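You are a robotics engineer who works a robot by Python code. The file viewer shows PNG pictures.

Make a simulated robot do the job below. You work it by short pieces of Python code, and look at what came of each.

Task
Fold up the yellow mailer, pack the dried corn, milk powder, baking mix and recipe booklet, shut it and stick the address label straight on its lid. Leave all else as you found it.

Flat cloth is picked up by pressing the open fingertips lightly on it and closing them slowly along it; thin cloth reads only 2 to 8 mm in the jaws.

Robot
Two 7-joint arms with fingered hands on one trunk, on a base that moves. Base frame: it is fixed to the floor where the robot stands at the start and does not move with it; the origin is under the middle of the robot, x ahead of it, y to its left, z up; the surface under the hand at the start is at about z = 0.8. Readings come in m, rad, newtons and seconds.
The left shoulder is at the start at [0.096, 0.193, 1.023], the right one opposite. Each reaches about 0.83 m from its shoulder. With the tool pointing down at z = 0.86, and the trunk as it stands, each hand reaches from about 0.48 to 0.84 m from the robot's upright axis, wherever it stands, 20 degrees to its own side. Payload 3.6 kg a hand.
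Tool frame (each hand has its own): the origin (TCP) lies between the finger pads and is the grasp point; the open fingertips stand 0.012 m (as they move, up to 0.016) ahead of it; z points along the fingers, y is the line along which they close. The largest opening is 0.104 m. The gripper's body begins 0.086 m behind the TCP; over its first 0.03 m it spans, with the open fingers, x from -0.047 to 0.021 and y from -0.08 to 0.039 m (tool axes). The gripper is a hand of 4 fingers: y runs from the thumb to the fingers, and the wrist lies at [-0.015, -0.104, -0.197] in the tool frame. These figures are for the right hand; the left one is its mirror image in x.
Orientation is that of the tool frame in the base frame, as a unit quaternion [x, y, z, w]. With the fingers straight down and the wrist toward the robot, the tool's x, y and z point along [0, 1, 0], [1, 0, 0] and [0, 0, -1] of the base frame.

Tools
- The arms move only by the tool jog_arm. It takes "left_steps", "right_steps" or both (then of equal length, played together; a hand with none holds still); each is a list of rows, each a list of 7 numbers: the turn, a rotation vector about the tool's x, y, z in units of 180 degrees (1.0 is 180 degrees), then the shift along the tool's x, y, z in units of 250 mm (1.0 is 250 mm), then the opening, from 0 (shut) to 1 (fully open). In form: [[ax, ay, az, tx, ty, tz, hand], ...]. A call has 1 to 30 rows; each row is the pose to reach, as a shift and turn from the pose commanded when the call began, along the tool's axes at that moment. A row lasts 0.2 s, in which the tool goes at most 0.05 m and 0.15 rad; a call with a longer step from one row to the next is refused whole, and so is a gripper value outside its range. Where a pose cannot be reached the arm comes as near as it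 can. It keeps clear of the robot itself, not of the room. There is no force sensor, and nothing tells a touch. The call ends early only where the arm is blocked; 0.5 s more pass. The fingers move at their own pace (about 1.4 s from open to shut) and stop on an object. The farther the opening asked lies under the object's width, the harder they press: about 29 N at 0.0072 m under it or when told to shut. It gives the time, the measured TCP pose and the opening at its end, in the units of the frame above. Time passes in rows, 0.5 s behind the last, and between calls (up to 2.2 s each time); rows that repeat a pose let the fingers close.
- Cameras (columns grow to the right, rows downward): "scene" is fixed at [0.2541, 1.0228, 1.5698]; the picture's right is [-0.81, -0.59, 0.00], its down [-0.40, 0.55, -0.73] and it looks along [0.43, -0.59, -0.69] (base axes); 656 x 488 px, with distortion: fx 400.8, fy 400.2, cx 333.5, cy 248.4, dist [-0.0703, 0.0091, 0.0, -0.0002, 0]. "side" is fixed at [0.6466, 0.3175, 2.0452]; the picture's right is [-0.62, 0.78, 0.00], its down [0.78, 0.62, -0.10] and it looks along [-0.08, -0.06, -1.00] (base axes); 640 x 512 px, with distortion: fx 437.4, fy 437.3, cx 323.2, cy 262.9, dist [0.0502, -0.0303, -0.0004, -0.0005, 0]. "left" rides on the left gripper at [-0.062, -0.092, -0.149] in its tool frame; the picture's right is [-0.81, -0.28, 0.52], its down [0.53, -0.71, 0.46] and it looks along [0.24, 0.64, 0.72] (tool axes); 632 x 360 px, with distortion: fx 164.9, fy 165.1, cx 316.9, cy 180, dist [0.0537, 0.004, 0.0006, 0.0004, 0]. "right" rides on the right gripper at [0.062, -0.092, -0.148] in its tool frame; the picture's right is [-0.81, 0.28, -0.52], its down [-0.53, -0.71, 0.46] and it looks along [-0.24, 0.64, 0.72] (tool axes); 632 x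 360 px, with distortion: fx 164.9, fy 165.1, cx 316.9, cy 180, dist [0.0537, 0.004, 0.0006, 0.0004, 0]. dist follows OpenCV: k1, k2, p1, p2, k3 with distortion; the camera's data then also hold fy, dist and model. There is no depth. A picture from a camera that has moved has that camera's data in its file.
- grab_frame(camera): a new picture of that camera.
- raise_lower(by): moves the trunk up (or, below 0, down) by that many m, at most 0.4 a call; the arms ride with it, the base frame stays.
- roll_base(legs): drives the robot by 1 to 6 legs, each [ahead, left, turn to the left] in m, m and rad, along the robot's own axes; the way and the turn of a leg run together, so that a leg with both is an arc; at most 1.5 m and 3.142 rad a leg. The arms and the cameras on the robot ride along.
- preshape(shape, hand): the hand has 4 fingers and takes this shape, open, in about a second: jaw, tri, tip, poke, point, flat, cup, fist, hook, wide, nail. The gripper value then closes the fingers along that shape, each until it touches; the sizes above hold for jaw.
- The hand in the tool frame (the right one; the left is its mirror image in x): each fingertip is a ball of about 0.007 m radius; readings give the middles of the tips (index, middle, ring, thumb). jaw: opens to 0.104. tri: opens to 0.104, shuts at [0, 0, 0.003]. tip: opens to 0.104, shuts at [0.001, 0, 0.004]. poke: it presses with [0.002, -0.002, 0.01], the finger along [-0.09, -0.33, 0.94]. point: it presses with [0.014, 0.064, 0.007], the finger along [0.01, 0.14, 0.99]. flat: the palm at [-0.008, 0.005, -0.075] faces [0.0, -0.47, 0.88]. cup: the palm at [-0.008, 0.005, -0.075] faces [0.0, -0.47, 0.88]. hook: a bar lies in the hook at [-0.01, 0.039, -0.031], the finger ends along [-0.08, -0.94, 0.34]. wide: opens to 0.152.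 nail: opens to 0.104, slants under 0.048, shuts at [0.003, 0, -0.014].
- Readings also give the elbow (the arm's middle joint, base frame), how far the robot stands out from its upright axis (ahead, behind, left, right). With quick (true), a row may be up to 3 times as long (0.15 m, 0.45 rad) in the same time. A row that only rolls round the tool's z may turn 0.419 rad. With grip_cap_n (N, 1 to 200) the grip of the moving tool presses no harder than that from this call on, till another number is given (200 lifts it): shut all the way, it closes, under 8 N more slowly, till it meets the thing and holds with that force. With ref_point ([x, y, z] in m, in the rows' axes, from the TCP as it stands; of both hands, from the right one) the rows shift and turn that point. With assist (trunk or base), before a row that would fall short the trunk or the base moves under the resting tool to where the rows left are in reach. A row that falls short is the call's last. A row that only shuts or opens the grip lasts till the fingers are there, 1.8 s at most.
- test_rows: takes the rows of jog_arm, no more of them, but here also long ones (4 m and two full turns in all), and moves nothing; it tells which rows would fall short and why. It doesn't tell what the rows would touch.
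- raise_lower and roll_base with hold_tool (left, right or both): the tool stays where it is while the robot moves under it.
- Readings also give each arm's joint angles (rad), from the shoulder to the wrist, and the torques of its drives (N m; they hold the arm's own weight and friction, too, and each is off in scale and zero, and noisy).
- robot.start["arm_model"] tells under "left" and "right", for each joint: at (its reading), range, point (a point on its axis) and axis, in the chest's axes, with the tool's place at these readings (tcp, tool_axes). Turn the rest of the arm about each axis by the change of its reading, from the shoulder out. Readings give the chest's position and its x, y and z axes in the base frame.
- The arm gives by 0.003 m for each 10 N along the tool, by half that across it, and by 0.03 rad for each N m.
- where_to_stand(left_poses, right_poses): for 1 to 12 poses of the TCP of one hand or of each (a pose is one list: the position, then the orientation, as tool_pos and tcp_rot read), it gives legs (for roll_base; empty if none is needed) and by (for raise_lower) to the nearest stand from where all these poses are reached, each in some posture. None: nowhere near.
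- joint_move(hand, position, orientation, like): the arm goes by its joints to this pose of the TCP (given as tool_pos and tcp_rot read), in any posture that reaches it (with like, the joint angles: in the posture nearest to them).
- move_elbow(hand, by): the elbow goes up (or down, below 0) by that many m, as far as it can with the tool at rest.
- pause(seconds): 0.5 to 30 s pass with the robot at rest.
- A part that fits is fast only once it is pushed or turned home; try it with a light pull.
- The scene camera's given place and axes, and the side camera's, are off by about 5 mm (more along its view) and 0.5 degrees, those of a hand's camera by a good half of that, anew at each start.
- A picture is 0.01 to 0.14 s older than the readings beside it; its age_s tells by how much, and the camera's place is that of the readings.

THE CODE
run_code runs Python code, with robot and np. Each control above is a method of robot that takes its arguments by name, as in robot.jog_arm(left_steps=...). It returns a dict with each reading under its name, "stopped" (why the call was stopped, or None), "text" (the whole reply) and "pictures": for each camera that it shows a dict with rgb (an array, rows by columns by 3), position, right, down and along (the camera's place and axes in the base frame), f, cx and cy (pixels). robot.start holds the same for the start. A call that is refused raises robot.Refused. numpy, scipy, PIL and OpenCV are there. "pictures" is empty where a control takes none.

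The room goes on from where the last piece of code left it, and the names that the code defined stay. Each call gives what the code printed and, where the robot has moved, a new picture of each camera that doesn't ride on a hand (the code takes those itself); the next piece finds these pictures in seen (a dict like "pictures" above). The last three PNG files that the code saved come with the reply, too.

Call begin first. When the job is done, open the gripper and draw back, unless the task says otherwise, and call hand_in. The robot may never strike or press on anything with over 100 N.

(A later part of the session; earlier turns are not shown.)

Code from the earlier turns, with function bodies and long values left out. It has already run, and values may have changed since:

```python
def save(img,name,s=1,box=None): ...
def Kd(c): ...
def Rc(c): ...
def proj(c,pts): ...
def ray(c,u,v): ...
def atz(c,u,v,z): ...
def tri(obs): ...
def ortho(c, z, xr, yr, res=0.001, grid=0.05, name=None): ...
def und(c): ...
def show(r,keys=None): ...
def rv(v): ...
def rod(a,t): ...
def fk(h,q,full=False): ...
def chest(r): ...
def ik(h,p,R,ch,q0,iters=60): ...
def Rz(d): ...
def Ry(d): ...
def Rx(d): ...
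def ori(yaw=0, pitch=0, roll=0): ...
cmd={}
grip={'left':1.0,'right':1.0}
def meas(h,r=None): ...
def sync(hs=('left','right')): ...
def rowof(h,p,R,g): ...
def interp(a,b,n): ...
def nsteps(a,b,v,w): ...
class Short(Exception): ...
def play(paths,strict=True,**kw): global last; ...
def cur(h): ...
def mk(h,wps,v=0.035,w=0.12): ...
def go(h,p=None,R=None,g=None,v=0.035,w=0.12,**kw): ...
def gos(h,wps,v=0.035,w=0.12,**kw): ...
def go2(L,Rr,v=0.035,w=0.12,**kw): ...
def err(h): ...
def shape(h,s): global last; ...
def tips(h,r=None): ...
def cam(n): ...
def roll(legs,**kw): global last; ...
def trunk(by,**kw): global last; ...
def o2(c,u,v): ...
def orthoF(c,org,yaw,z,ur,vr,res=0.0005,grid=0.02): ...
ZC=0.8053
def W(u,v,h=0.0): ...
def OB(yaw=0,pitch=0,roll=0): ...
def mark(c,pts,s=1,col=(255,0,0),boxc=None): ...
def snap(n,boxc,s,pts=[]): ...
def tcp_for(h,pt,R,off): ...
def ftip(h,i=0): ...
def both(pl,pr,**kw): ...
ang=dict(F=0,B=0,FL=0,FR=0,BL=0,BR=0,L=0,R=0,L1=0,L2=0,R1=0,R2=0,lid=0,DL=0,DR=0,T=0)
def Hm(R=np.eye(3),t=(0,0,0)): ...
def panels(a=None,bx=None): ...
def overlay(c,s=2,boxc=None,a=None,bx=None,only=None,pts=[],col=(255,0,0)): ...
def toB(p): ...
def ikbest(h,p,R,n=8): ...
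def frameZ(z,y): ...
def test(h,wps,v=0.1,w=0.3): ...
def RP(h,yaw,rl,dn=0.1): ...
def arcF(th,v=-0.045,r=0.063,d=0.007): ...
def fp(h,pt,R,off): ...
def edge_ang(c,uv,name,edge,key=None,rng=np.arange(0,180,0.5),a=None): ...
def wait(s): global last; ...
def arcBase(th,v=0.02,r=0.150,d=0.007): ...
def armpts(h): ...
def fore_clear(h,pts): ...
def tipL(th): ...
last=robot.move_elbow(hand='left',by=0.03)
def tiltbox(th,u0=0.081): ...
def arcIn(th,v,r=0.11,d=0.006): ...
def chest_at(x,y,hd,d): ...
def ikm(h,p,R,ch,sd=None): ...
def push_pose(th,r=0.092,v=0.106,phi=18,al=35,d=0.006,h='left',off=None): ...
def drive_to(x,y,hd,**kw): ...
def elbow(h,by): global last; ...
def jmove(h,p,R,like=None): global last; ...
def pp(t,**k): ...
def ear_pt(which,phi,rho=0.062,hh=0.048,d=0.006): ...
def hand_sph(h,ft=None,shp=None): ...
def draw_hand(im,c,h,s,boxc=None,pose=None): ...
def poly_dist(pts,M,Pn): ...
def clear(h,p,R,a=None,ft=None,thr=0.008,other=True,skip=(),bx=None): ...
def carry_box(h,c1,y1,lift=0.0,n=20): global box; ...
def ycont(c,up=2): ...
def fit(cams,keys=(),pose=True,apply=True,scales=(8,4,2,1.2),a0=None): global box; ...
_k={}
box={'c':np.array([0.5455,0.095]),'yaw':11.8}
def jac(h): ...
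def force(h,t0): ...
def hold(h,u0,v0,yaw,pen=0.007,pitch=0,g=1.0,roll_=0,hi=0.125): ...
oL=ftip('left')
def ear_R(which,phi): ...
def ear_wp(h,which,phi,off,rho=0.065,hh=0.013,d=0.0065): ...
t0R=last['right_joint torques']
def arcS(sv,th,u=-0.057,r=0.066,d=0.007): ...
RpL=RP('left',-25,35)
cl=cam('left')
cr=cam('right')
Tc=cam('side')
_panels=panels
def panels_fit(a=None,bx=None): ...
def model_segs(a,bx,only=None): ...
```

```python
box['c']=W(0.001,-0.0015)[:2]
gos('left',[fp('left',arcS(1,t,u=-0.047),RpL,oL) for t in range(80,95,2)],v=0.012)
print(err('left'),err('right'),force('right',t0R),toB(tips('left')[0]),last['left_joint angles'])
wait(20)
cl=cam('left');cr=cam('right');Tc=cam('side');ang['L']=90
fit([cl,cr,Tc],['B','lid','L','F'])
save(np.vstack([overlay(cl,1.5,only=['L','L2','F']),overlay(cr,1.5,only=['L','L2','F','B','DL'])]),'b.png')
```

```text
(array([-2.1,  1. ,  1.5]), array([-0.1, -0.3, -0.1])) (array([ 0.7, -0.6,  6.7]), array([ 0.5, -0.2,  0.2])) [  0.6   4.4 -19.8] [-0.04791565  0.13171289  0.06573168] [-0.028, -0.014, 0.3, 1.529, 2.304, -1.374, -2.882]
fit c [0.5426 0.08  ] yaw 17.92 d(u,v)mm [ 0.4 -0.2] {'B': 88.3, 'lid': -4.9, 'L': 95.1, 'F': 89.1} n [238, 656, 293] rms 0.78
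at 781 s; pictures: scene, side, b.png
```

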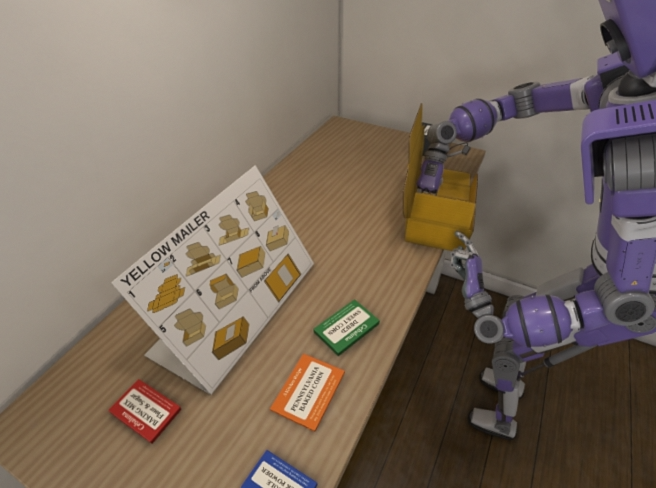

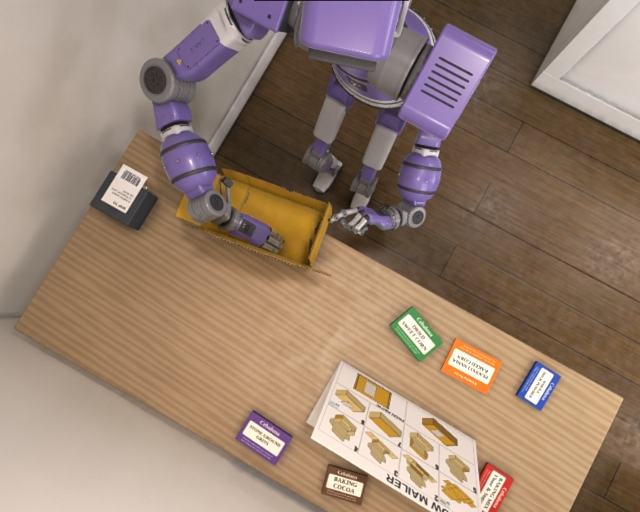

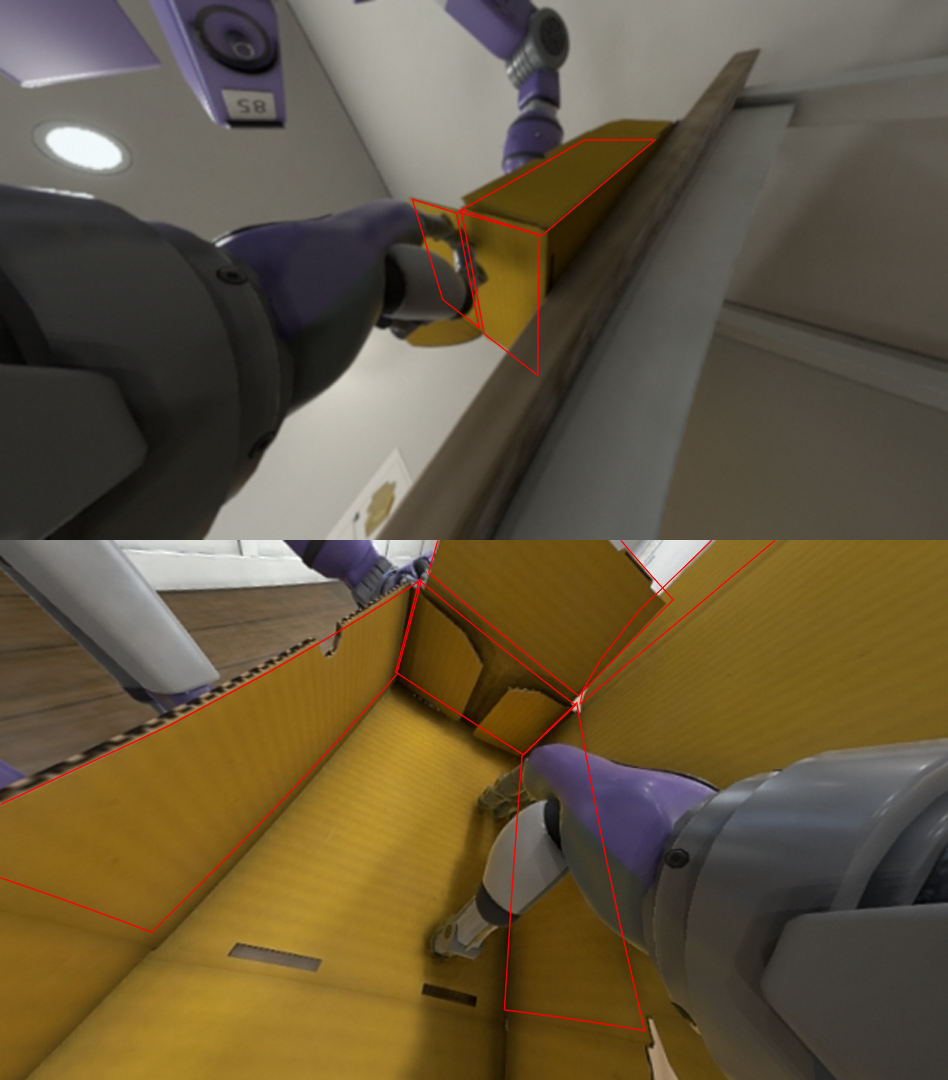

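```python
gos('left',[fp('left',arcS(1,t,u=-0.047),RpL,oL) for t in range(90,54,-7)],v=0.012)
wl=[fp('left',W(-0.07,0.24,0.08),RpL,oL),fp('left',W(-0.03,0.26,0.15),OB(-45,50),oL),fp('left',W(-0.01,0.26,0.15),OB(-85,35),oL)]
test('left',wl);gos('left',wl)
shape('left','jaw');sync(['left']);go('left',g=0.75)
cl=cam('left');cr=cam('right');Tc=cam('side');ang['L']=72
fit([cl,cr,Tc],['B','lid','L','F'])
def jaw_tips(h,g):
    s=1 if h=='right' else -1;y=0.0065+0.052*g
    return np.array([[0.006*s,y,0.004],[-0.011*s,y+0.001,0.004],[-0.0275*s,y+0.001,0.0],[0,-y-0.0005,0.003]])
def roll_wp(sv,al,L=90,rho=0.055,u=-0.008,d=0.006,gmax=0.75,pitch=None,thumb=0.0075):
    h='left' if sv>0 else 'right';n='L' if sv>0 else 'R'
    a={n:L,n+'1':al/2,n+'2':al/2};M=panels(a)[n+'2'][0];pt=(M@np.array([u,sv*rho,-d,1]))[:3]
    pc=np.interp(al,[0,90,125,180],[38,12,0,0]) if pitch is None else pitch;R=OB(-sv*90,pc)
    gap=(0.1255+thumb-sv*toB(pt)[1])/np.cos(np.radians(pc));gt=(gap/2-0.0068)/0.052
    g=float(np.clip(np.interp(al,[80,115],[gmax,gt]),0,1))
    off=np.array([0,0.007+0.052*g,0.004])
    return (pt-R@off,R,g),a
for al in [0,30,60,90,105,120,140,160,175,180]:
    (p,R,g),a=roll_wp(1,al);print(al,round(g,2),np.round(toB(p),3),clear('left',p,R,a=a,ft=jaw_tips('left',g),thr=0.006))
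show(last)
save(np.vstack([overlay(cl,1.5,only=['L','L2','F','DL']),overlay(cr,1.5,only=['L','L2','F','B','DL'])]),'b.png')
```

```text
7 every row is in reach
left fingertips at the last pose, as now bent (base frame): [[0.453, 0.325, 0.955], [0.44, 0.416, 0.963], [0.451, 0.427, 0.966], [0.433, 0.361, 0.96]]
fit c [0.5418 0.0808] yaw 18.12 d(u,v)mm [-0.5  1. ] {'B': 86.6, 'lid': -4.5, 'L': 69.5, 'F': 88.4} n [205, 700, 328] rms 0.73
0 0.75 [-0.008  0.17   0.118] ['L2-tip1 -0']
30 0.75 [-0.008  0.143  0.119] ['L2-tip1 -0']
60 0.75 [-0.008  0.121  0.107] ['L2-tip1 -0']
90 0.69 [-0.008  0.108  0.087] ['L2-tip0 -0']
105 0.59 [-0.008  0.103  0.076] ['L2-tip0 -0']
120 0.5 [-0.008  0.101  0.065] ['L-tip3 1', 'L1-thumb 2', 'L2-tip0 -0']
140 0.4 [-0.008  0.106  0.048] ['L-tip3 1', 'L1-thumb 5', 'L2-tip0 -0']
160 0.25 [-0.008  0.113  0.036] ['L-tip3 1', 'L2-tip0 -0']
175 0.12 [-0.008  0.12   0.03 ] ['FL-tip0 -3', 'BL-tip2 -3', 'L-tip3 1', 'L2-tip0 -0']
180 0.08 [-0.008  0.122  0.029] ['FL-tip0 -4', 'BL-tip2 -5', 'L-tip3 1', 'L2-tip0 -1']
left [0.4449 0.3771 0.9188] [0.934 0.192 0.062 0.295] w 0.0778 q [ 0.03  1.13  0.13  1.72  2.43 -1.2  -1.67] elb [0.11 0.52 1.09]
right [0.593  0.0517 0.8117] [-0.1    0.995  0.016 -0.016] w 0.093 q [ 1.39  0.68 -1.39  1.55  1.7  -0.93 -0.99] elb [ 0.47 -0.28  1.08]
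chest [0.1784, 0.0476, 1.227] 23.3 trav [-0.449, 0.087] base [0.1392, 0.0398, 0.152] stop None
at 792 s; pictures: scene, side, b.png
```

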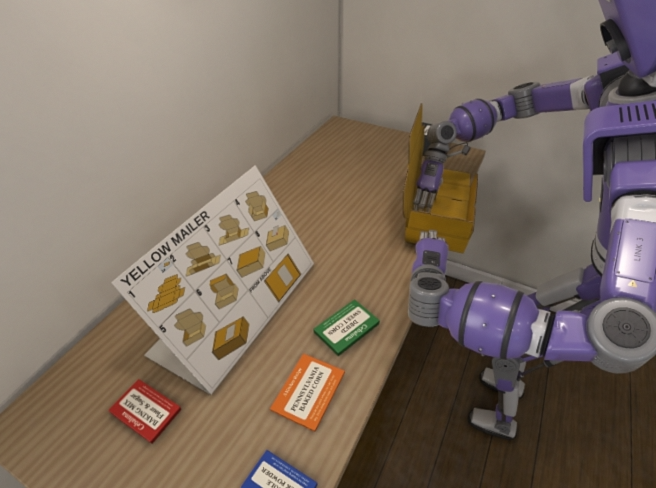

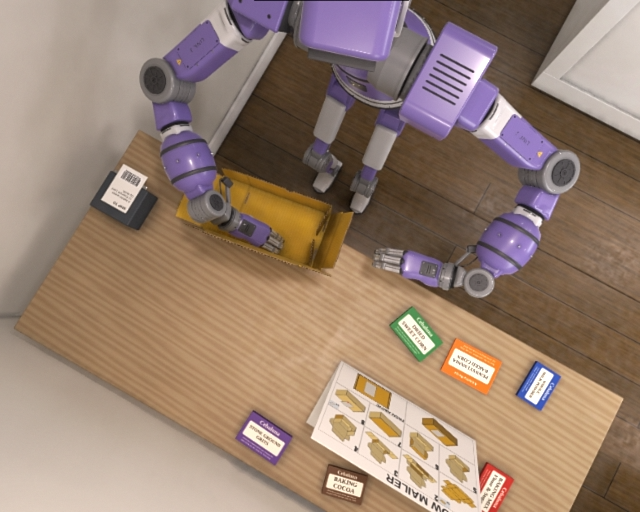

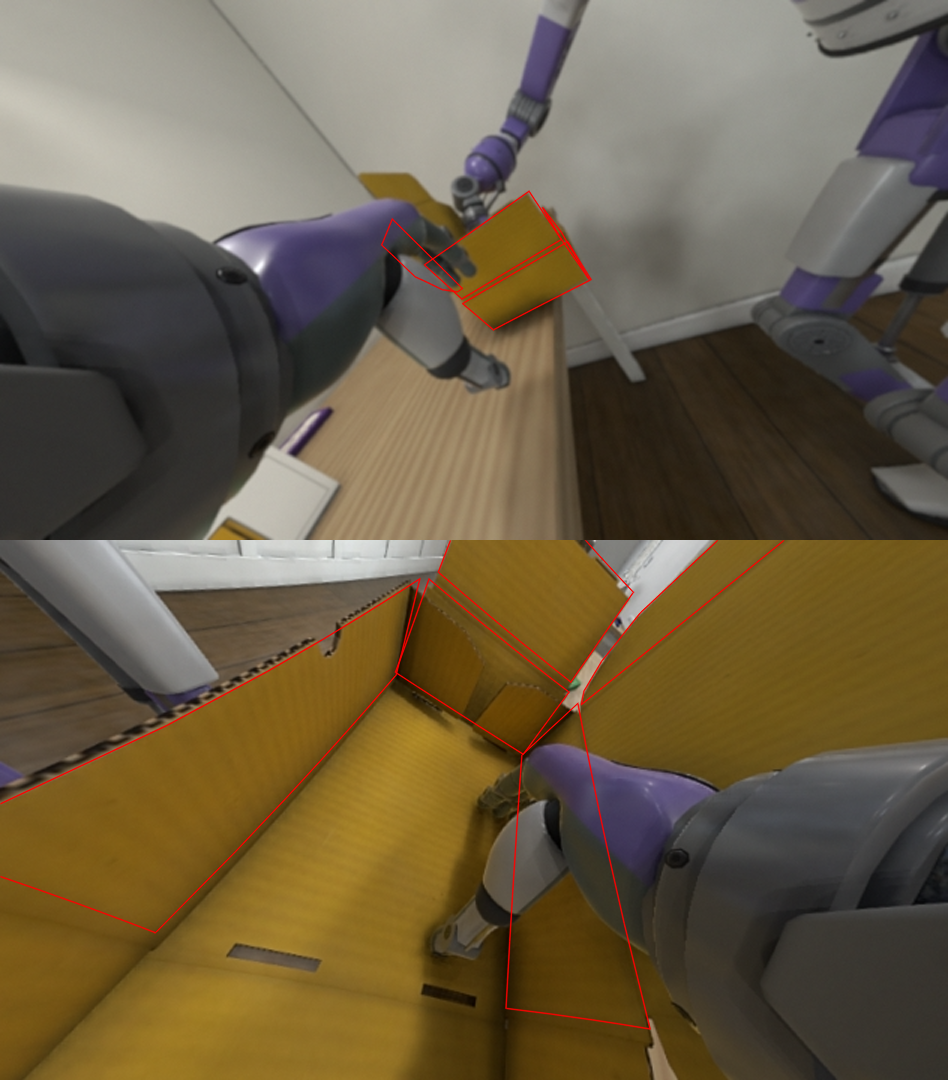

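```python
wl=[roll_wp(1,0,L=62)[0]]+[roll_wp(1,al,L=L_)[0] for al,L_ in [(0,67),(3,72),(6,77),(10,82),(14,87),(18,91)]]+[roll_wp(1,al,L=91)[0] for al in range(24,81,5)]
r=test('left',wl)
if 'fall short' not in r['text']:
    gos('left',wl[:1],v=0.02);print(err('left'));t0L=last['left_joint torques']
    gos('left',wl[1:],v=0.008,w=0.06)
    print(err('left'),force('left',t0L),force('right',t0R),toB(tips('left')))
    cl=cam('left');cr=cam('right');Tc=cam('side');ang.update(L=91,L1=40,L2=40)
    fit([cl,cr,Tc],['B','lid','F'])
    save(np.vstack([overlay(cl,1.5,only=['L','L2','F']),overlay(cr,1.5,only=['L','L2','F','B','DL'])]),'b.png')
```

```text
19 every row is in reach
left fingertips at the last pose, as now bent (base frame): [[0.508, 0.138, 0.907], [0.524, 0.144, 0.907], [0.539, 0.149, 0.911], [0.486, 0.225, 0.884]]
(array([ 1. , -0.4,  0.5]), array([ 0.3,  0.1, -0.3]))
(array([-1.1, -1.7,  1.9]), array([-0.1, -0. , -0.1])) [  3.8 -10.5  -2.8] [ -0.2   3.  -20.3] [[-0.01589268  0.06457707  0.10353168]
 [ 0.00150584  0.06418083  0.10488237]
 [ 0.01630534  0.06464934  0.10786318]
 [-0.00959407  0.15373759  0.08047115]]
fit c [0.541  0.0799] yaw 17.99 d(u,v)mm [-1.  -0.6] {'B': 82.5, 'lid': 1.8, 'F': 90.6} n [435, 904, 301] rms 0.75
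at 801 s; pictures: scene, side, b.png
```

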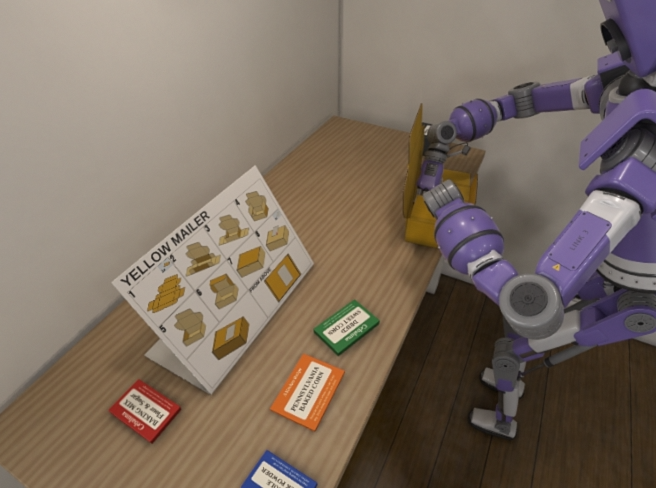

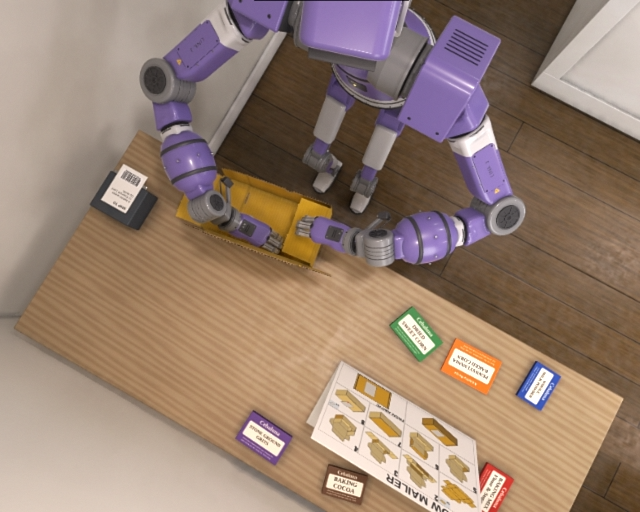

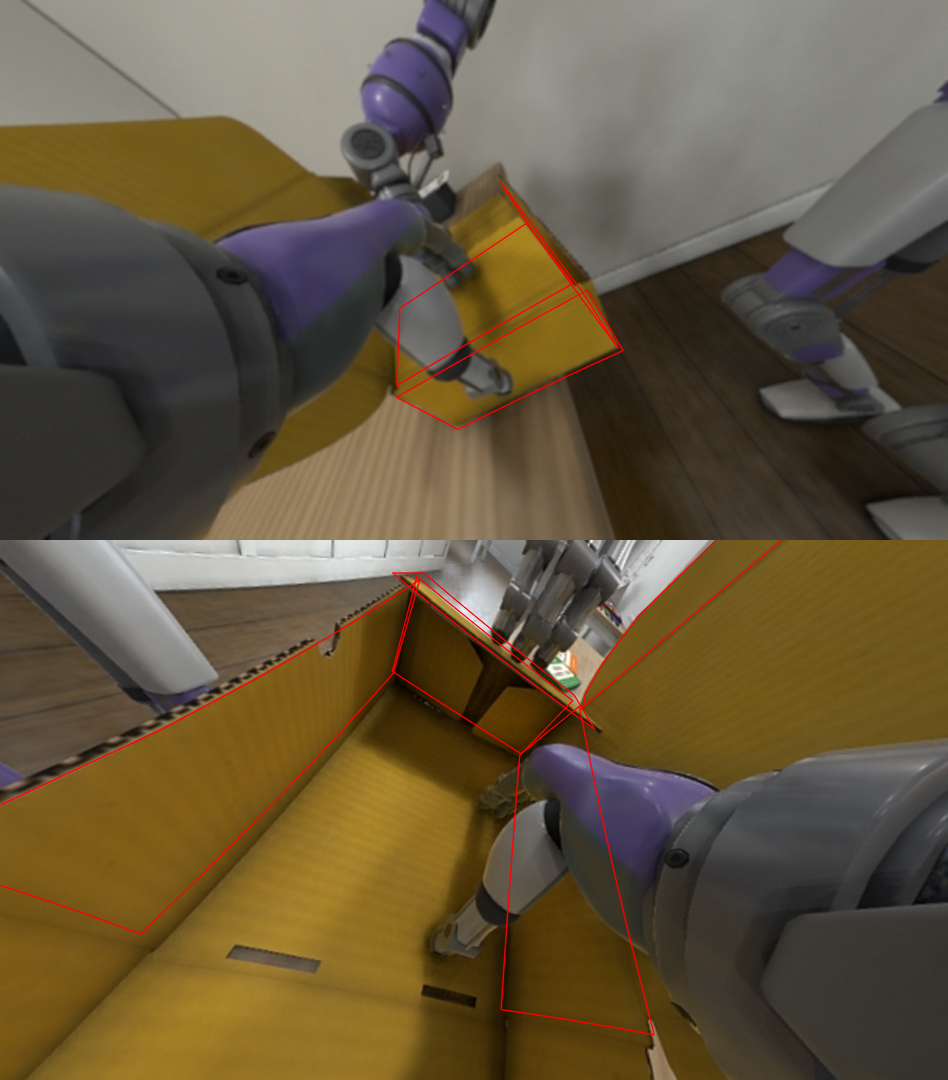

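```python
ang.update(B=87,lid=-4.5,F=89)
gos('left',[roll_wp(1,al,L=90.5)[0] for al in range(85,141,5)],v=0.012,w=0.08)
print(err('left'),force('left',t0L),force('right',t0R),toB(tips('left')),last['left_width'],grip['left'])
cl=cam('left');cr=cam('right');ang.update(L=90,L1=70,L2=70)
save(np.vstack([overlay(cl,1.5,only=['L','L2','F']),overlay(cr,1.5,only=['L2','F'])]),'b.png')
save(overlay(cr,6,(240,10,420,160),only=[]),'a.png')
```

```text
(array([ 0.1, -1.2,  1.7]), array([-0.3,  0.2,  0.1])) [  5.1 -11.8  -3.3] [ -0.2   3.2 -20.3] [[-0.01418723  0.07916679  0.04561077]
 [ 0.00291619  0.07768816  0.04593749]
 [ 0.01952638  0.0809179   0.04895084]
 [-0.00774183  0.12897742  0.0464156 ]] 0.0388 0.4014740806174108
at 806 s; pictures: scene, side, b.png, a.png
```

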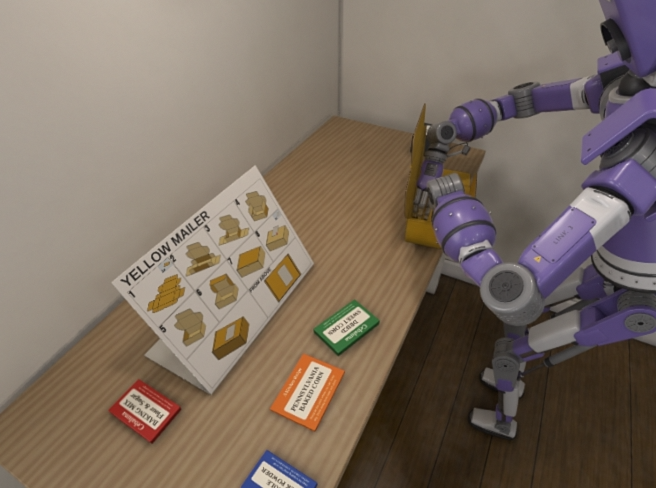

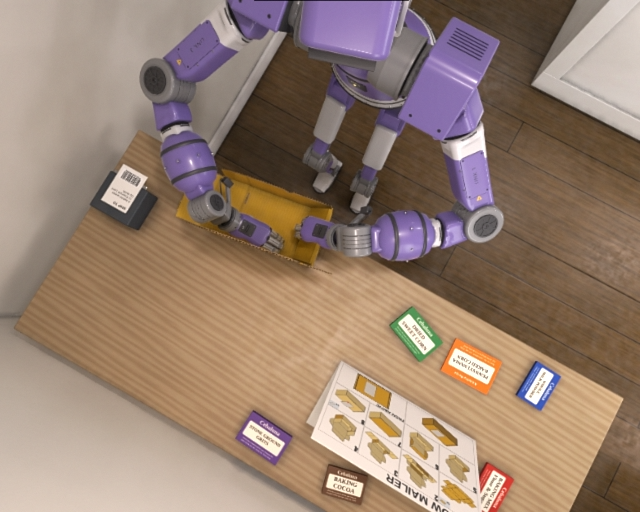

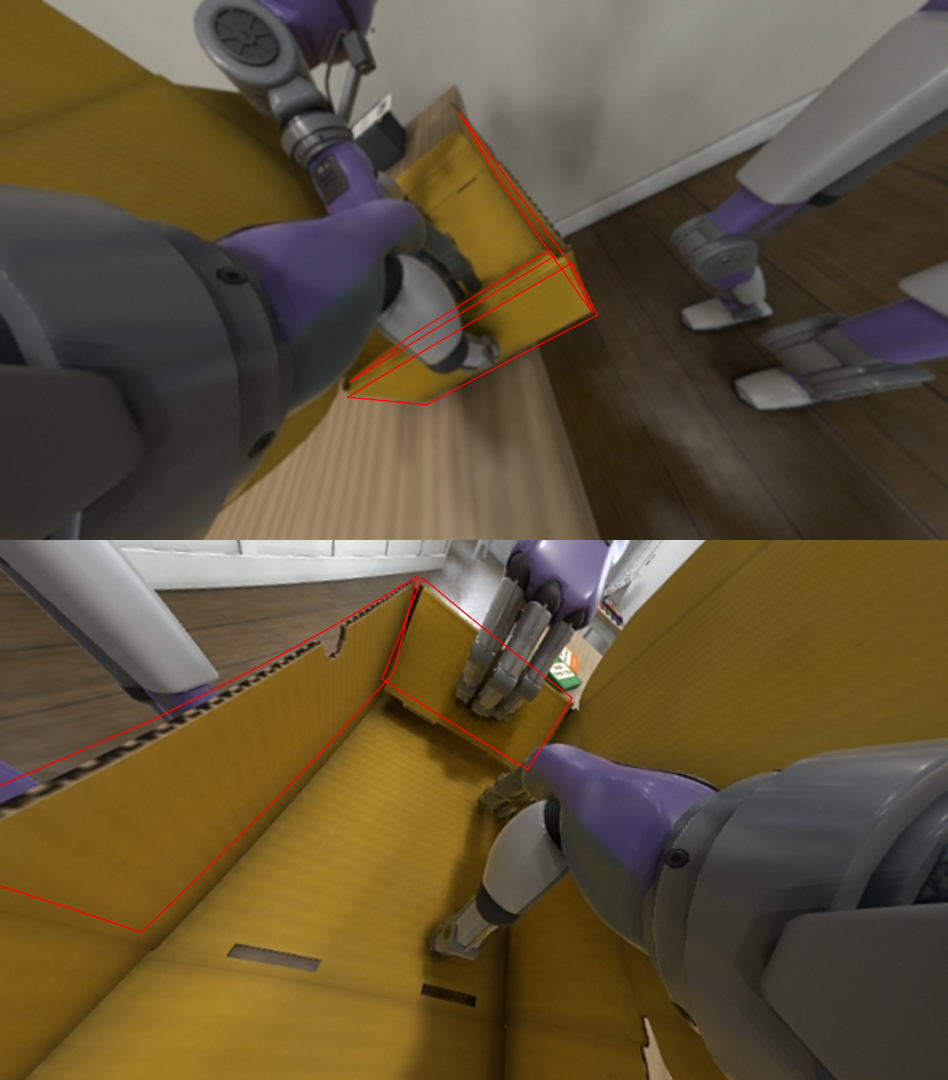

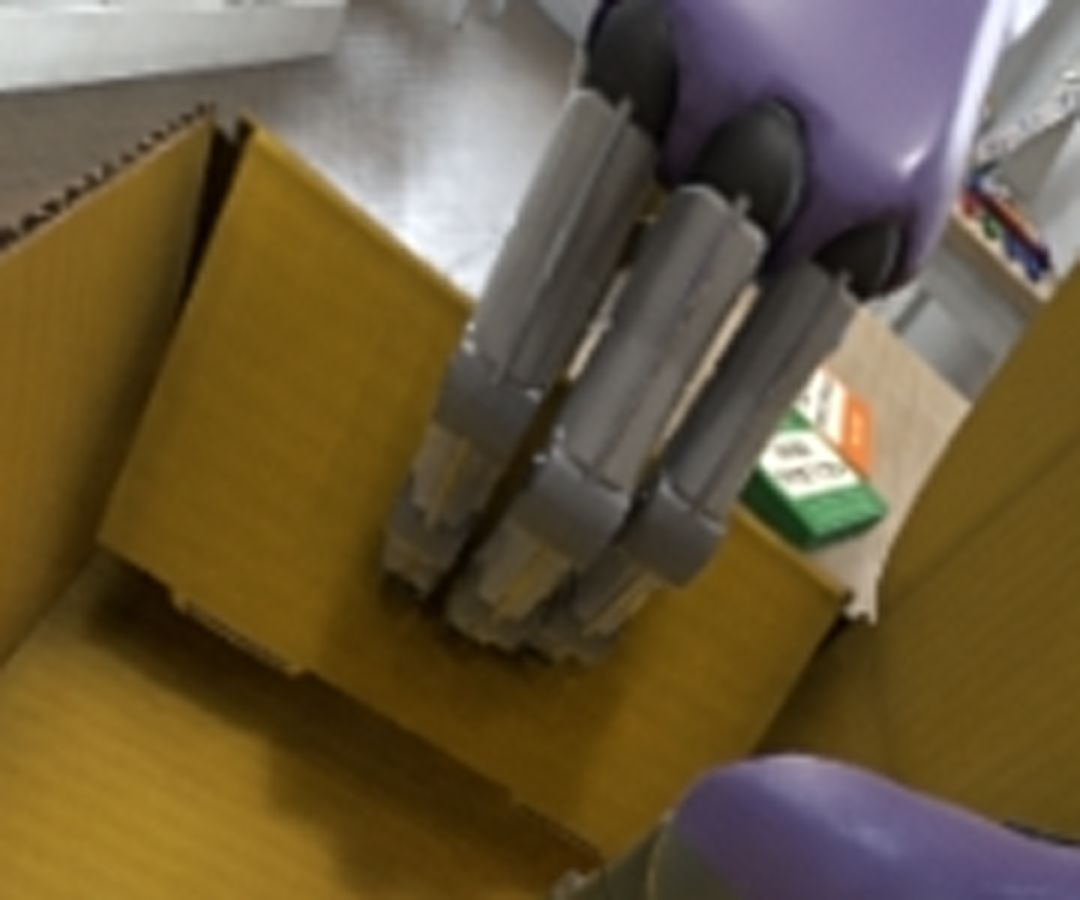

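```python
gos('left',[roll_wp(1,al,L=90.5)[0] for al in range(146,171,6)],v=0.012,w=0.08,grip_cap_n=20)
print(err('left'),toB(tips('left')),last['left_width'],grip['left'])
i1=overlay(cam('right'),5,(240,10,400,160),only=[])
p,R,g=roll_wp(1,180,L=90)[0]
go('left',p,R,0.0,v=0.005);go('left',g=0.0)
print(err('left'),toB(tips('left')),last['left_width'],grip['left'])
i2=overlay(cam('right'),5,(240,10,400,160),only=[])
save(np.hstack([i1,i2]),'a.png')
```

```text
(array([-1.4, -1.8,  1.2]), array([-0.4,  0.1,  0.1])) [[-0.01516328  0.09563404  0.02903164]
 [ 0.00153671  0.09485192  0.02868745]
 [ 0.0182475   0.09529336  0.03253643]
 [-0.01089903  0.13014861  0.03062554]] 0.0272 0.16893070616630368
(array([ 1. , -5.2,  3.8]), array([-0.8, -0.1, -0.2])) [[-0.01401567  0.0964897   0.02939812]
 [ 0.00258252  0.09613795  0.02896629]
 [ 0.0178928   0.09616029  0.03363264]
 [-0.010021    0.129106    0.03113862]] 0.0251 0.0
at 811 s; pictures: scene, side, a.png
```

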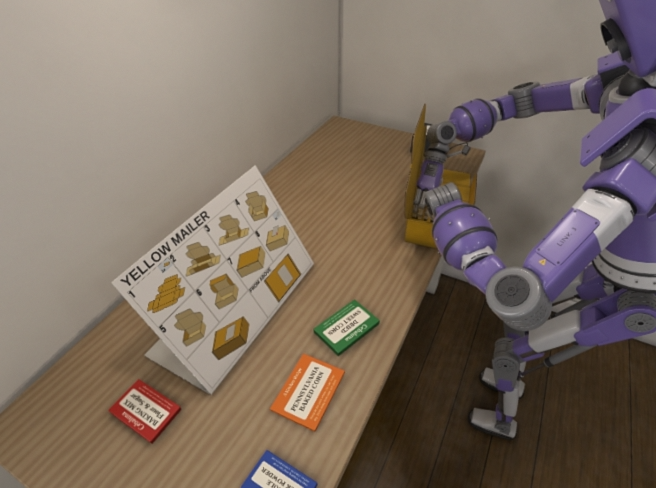

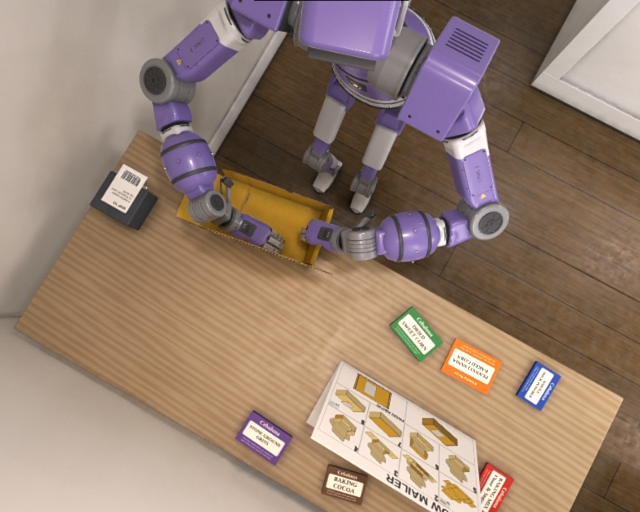

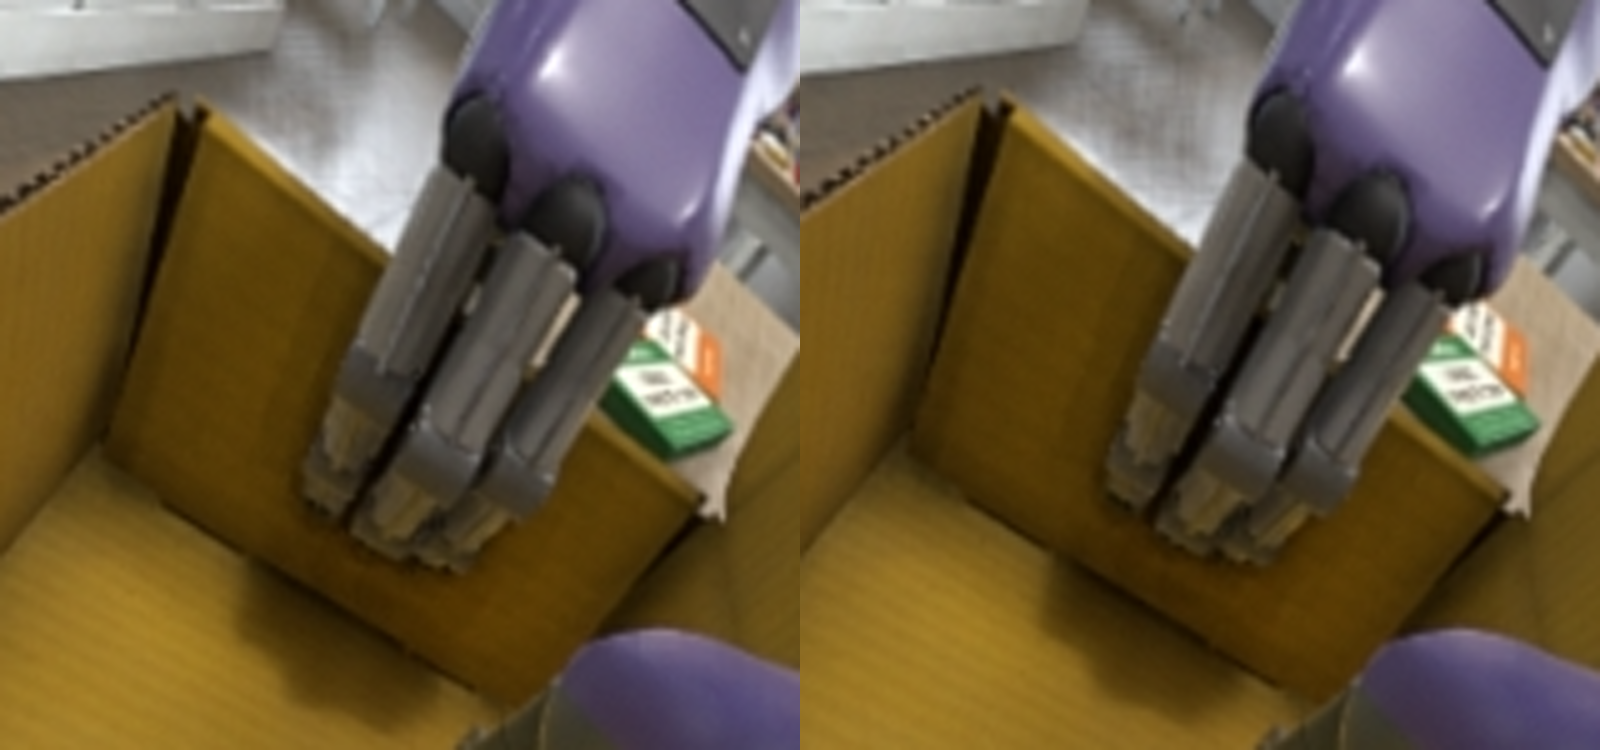

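```python
cl=cam('left');cr=cam('right');Tc=cam('side')
save(np.hstack([overlay(cl,8,(310,140,410,250),only=[]),overlay(cl,8,(310,140,410,250),only=['L','L1','F'],a={'L':90,'L1':90,'L2':75})]),'a.png')
save(np.hstack([overlay(cr,12,(250,15,315,120),only=[]),overlay(cr,12,(250,15,315,120),only=['L2','L1','F'],a={'L':90,'L1':90,'L2':75})]),'b.png')
print(last['left_width'])
```

```text
0.0251
at 813 s; pictures: a.png, b.png
```

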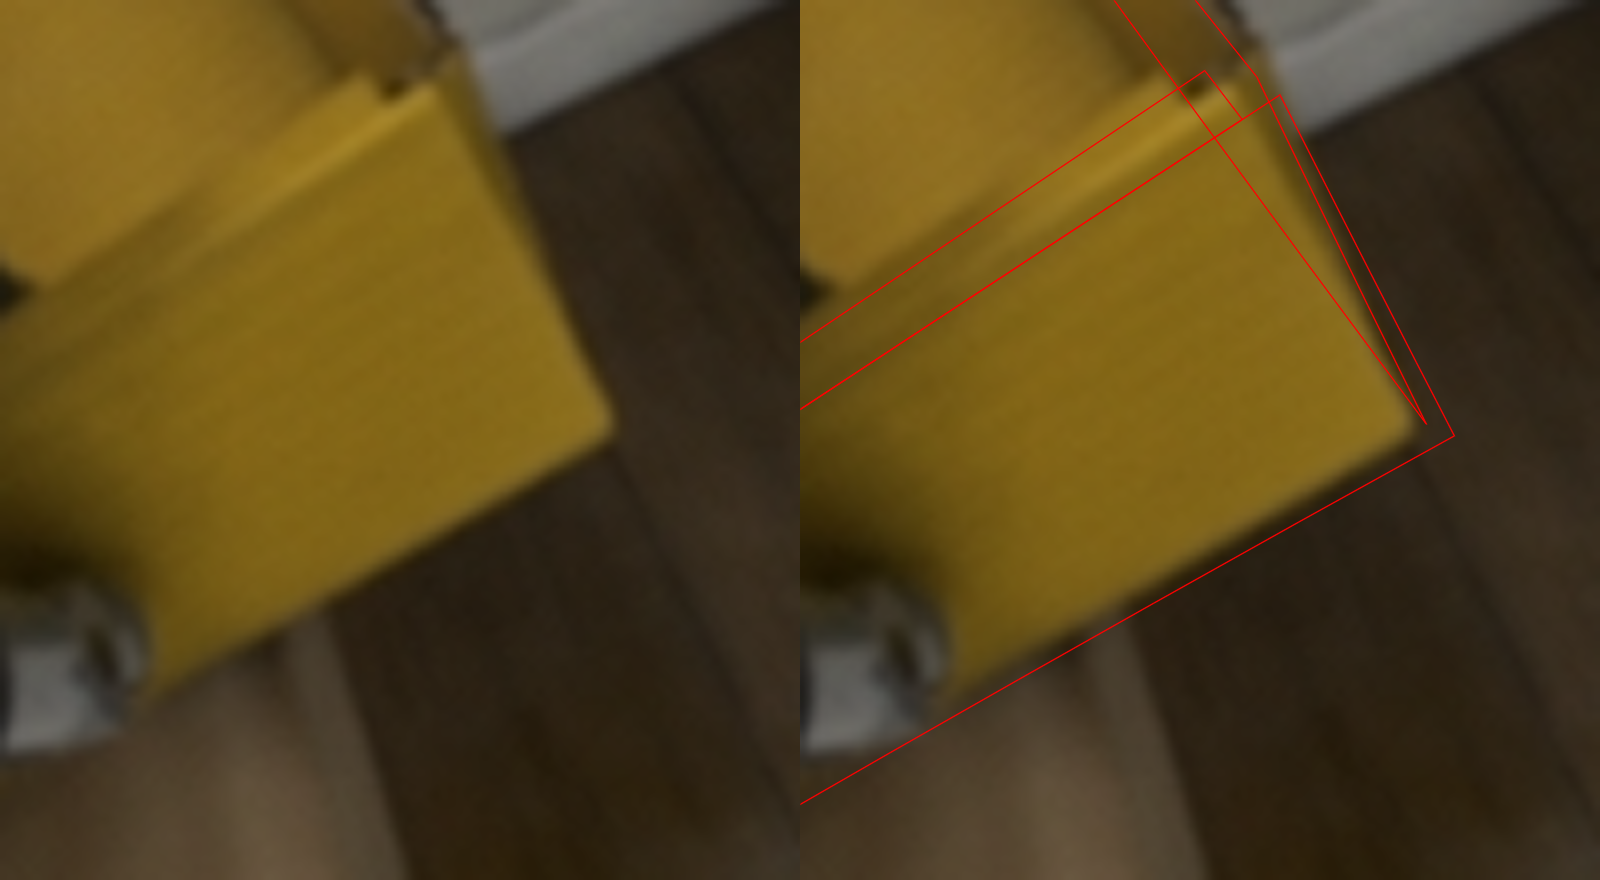

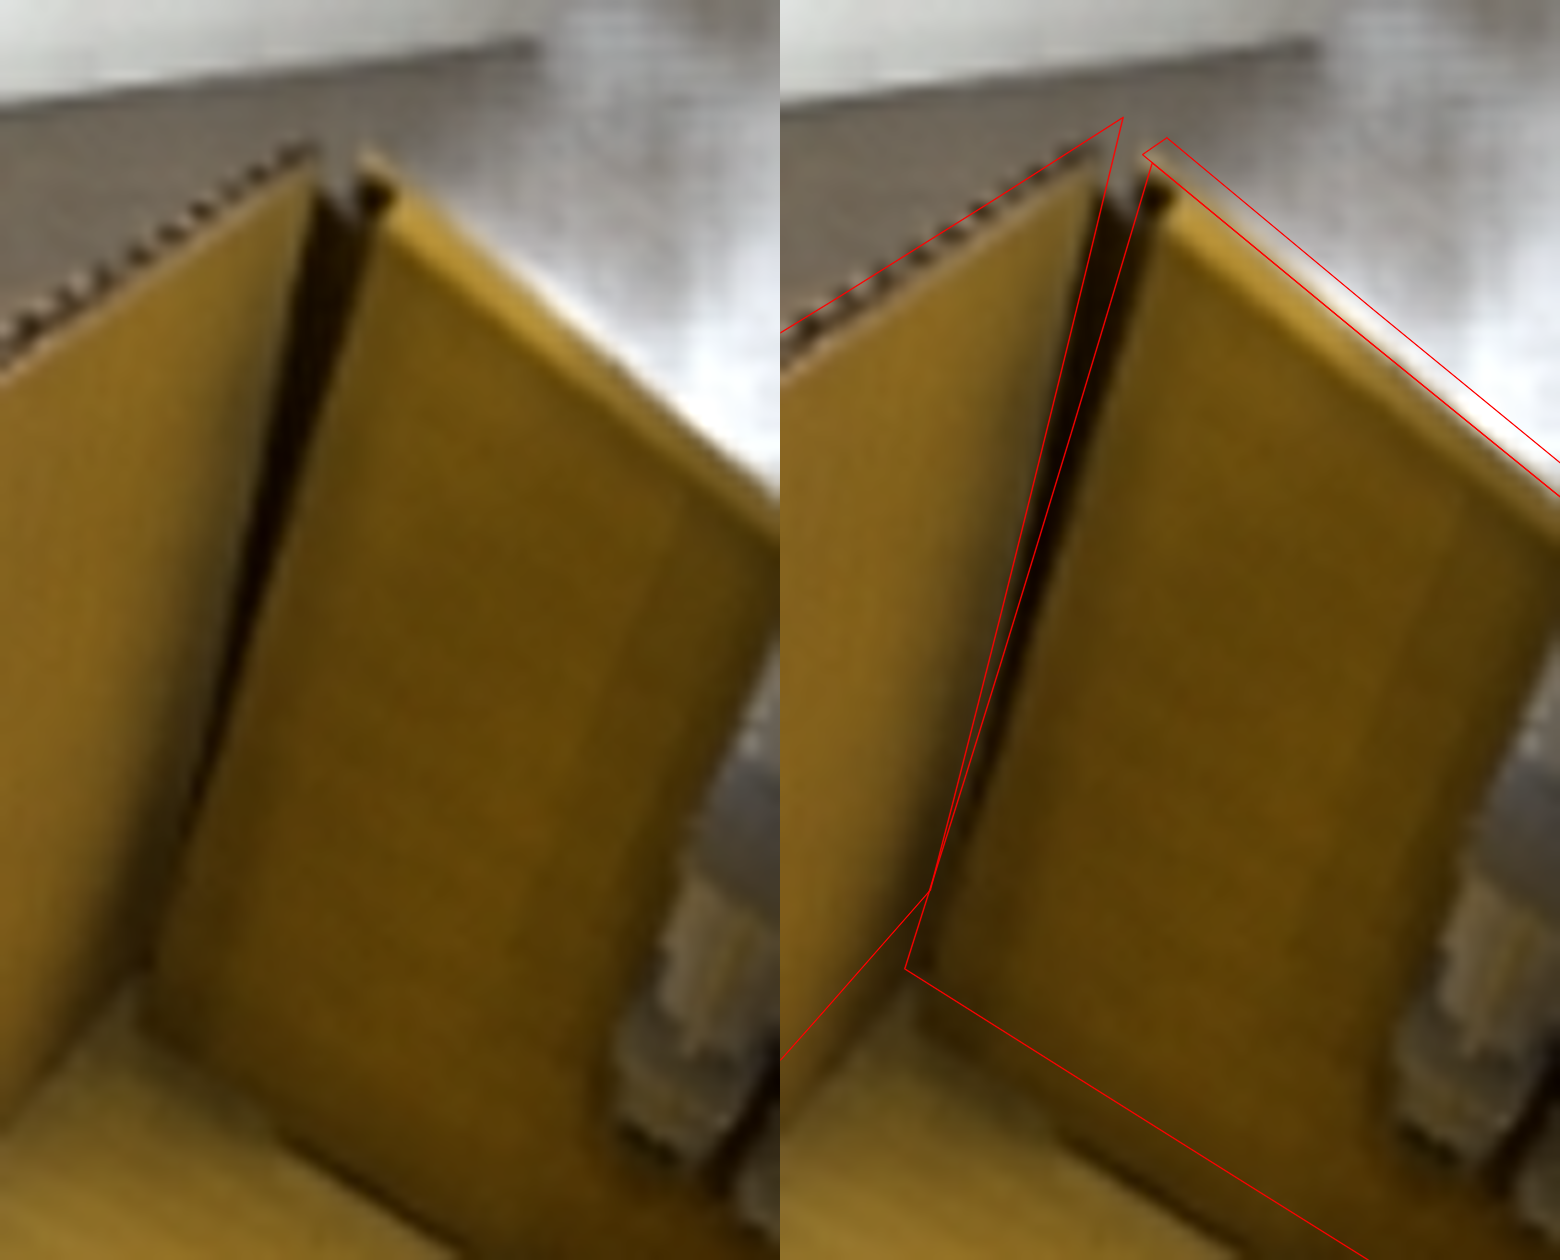

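```python
go('left',g=0.0,grip_cap_n=200)
for i in range(4):
    wait(5);print(last['left_width'],err('left')[0],np.round(toB(tips('left'))[:,1],4))
cr=cam('right');save(overlay(cr,5,(240,10,400,160),only=[]),'a.png')
```

```text
0.0182 [-0.1 -2.4  3. ] [0.1063 0.1057 0.1045 0.1295]
0.0131 [-1.7 -2.3  2. ] [0.1091 0.1091 0.1085 0.1266]
0.013 [-1.8 -2.5  1.9] [0.1098 0.1086 0.1087 0.128 ]
0.013 [-2.  -2.5  1.9] [0.1097 0.1086 0.1087 0.1283]
at 836 s; pictures: scene, side, a.png
```

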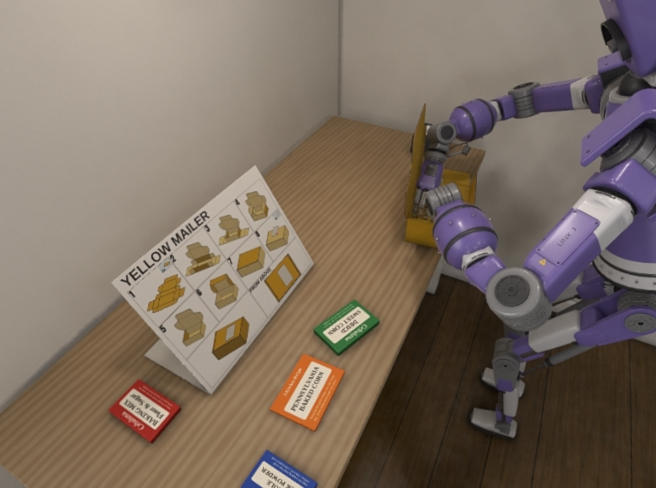

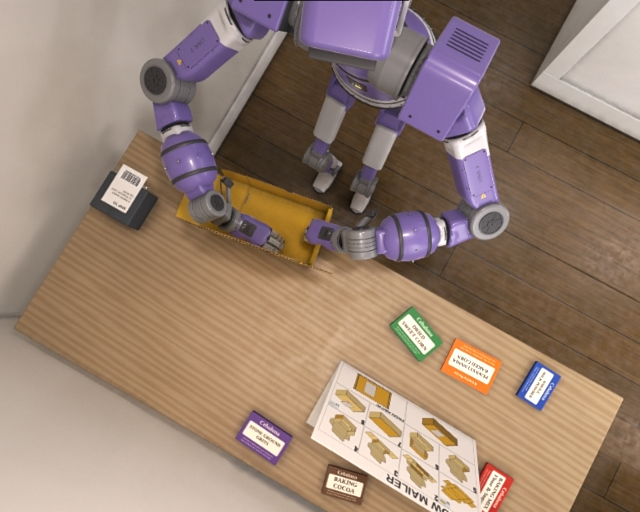

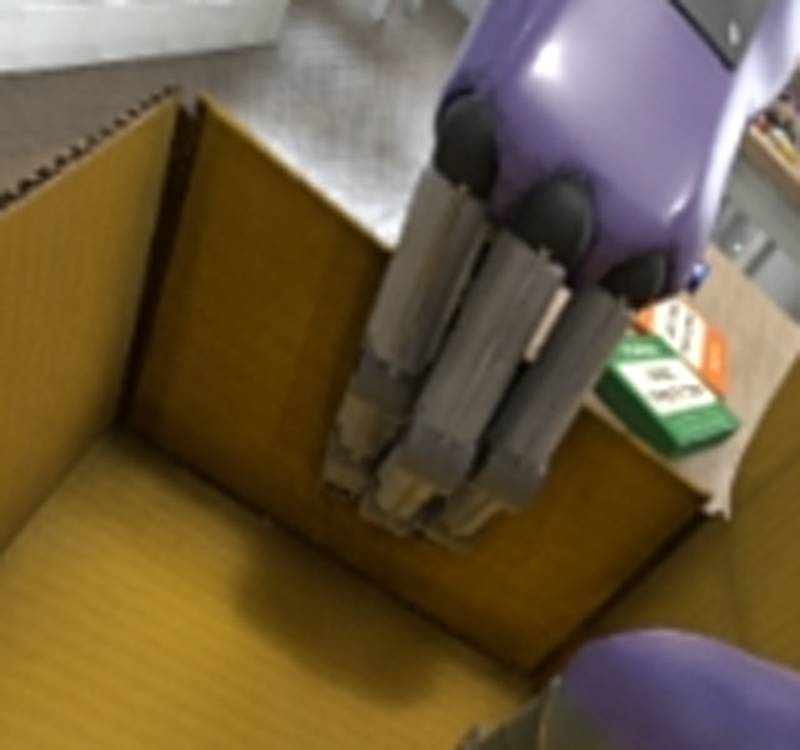

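```python
wait(10)
go('left',g=0.4);go('left',g=0.4)
i1=overlay(cam('right'),5,(240,10,400,160),only=[])
go('left',cmd['left'][0]+[0,0,0.10],v=0.02);sync(['left'])
cr=cam('right');cl=cam('left');Tc=cam('side');ang.update(L=90,L1=90,L2=90,FL=90,BL=90)
fit([cl,cr,Tc],['B','lid','F','L'])
save(np.hstack([i1,overlay(cr,5,(240,10,400,160),only=[])]),'a.png')
save(overlay(Tc,8,(260,190,360,290),only=[]),'b.png')
```

```text
fit c [0.5403 0.0799] yaw 18.14 d(u,v)mm [-0.7  0.2] {'B': 86.1, 'lid': -1.5, 'F': 91.7, 'L': 94.2} n [415, 699, 255] rms 0.69
at 852 s; pictures: scene, side, a.png, b.png
```

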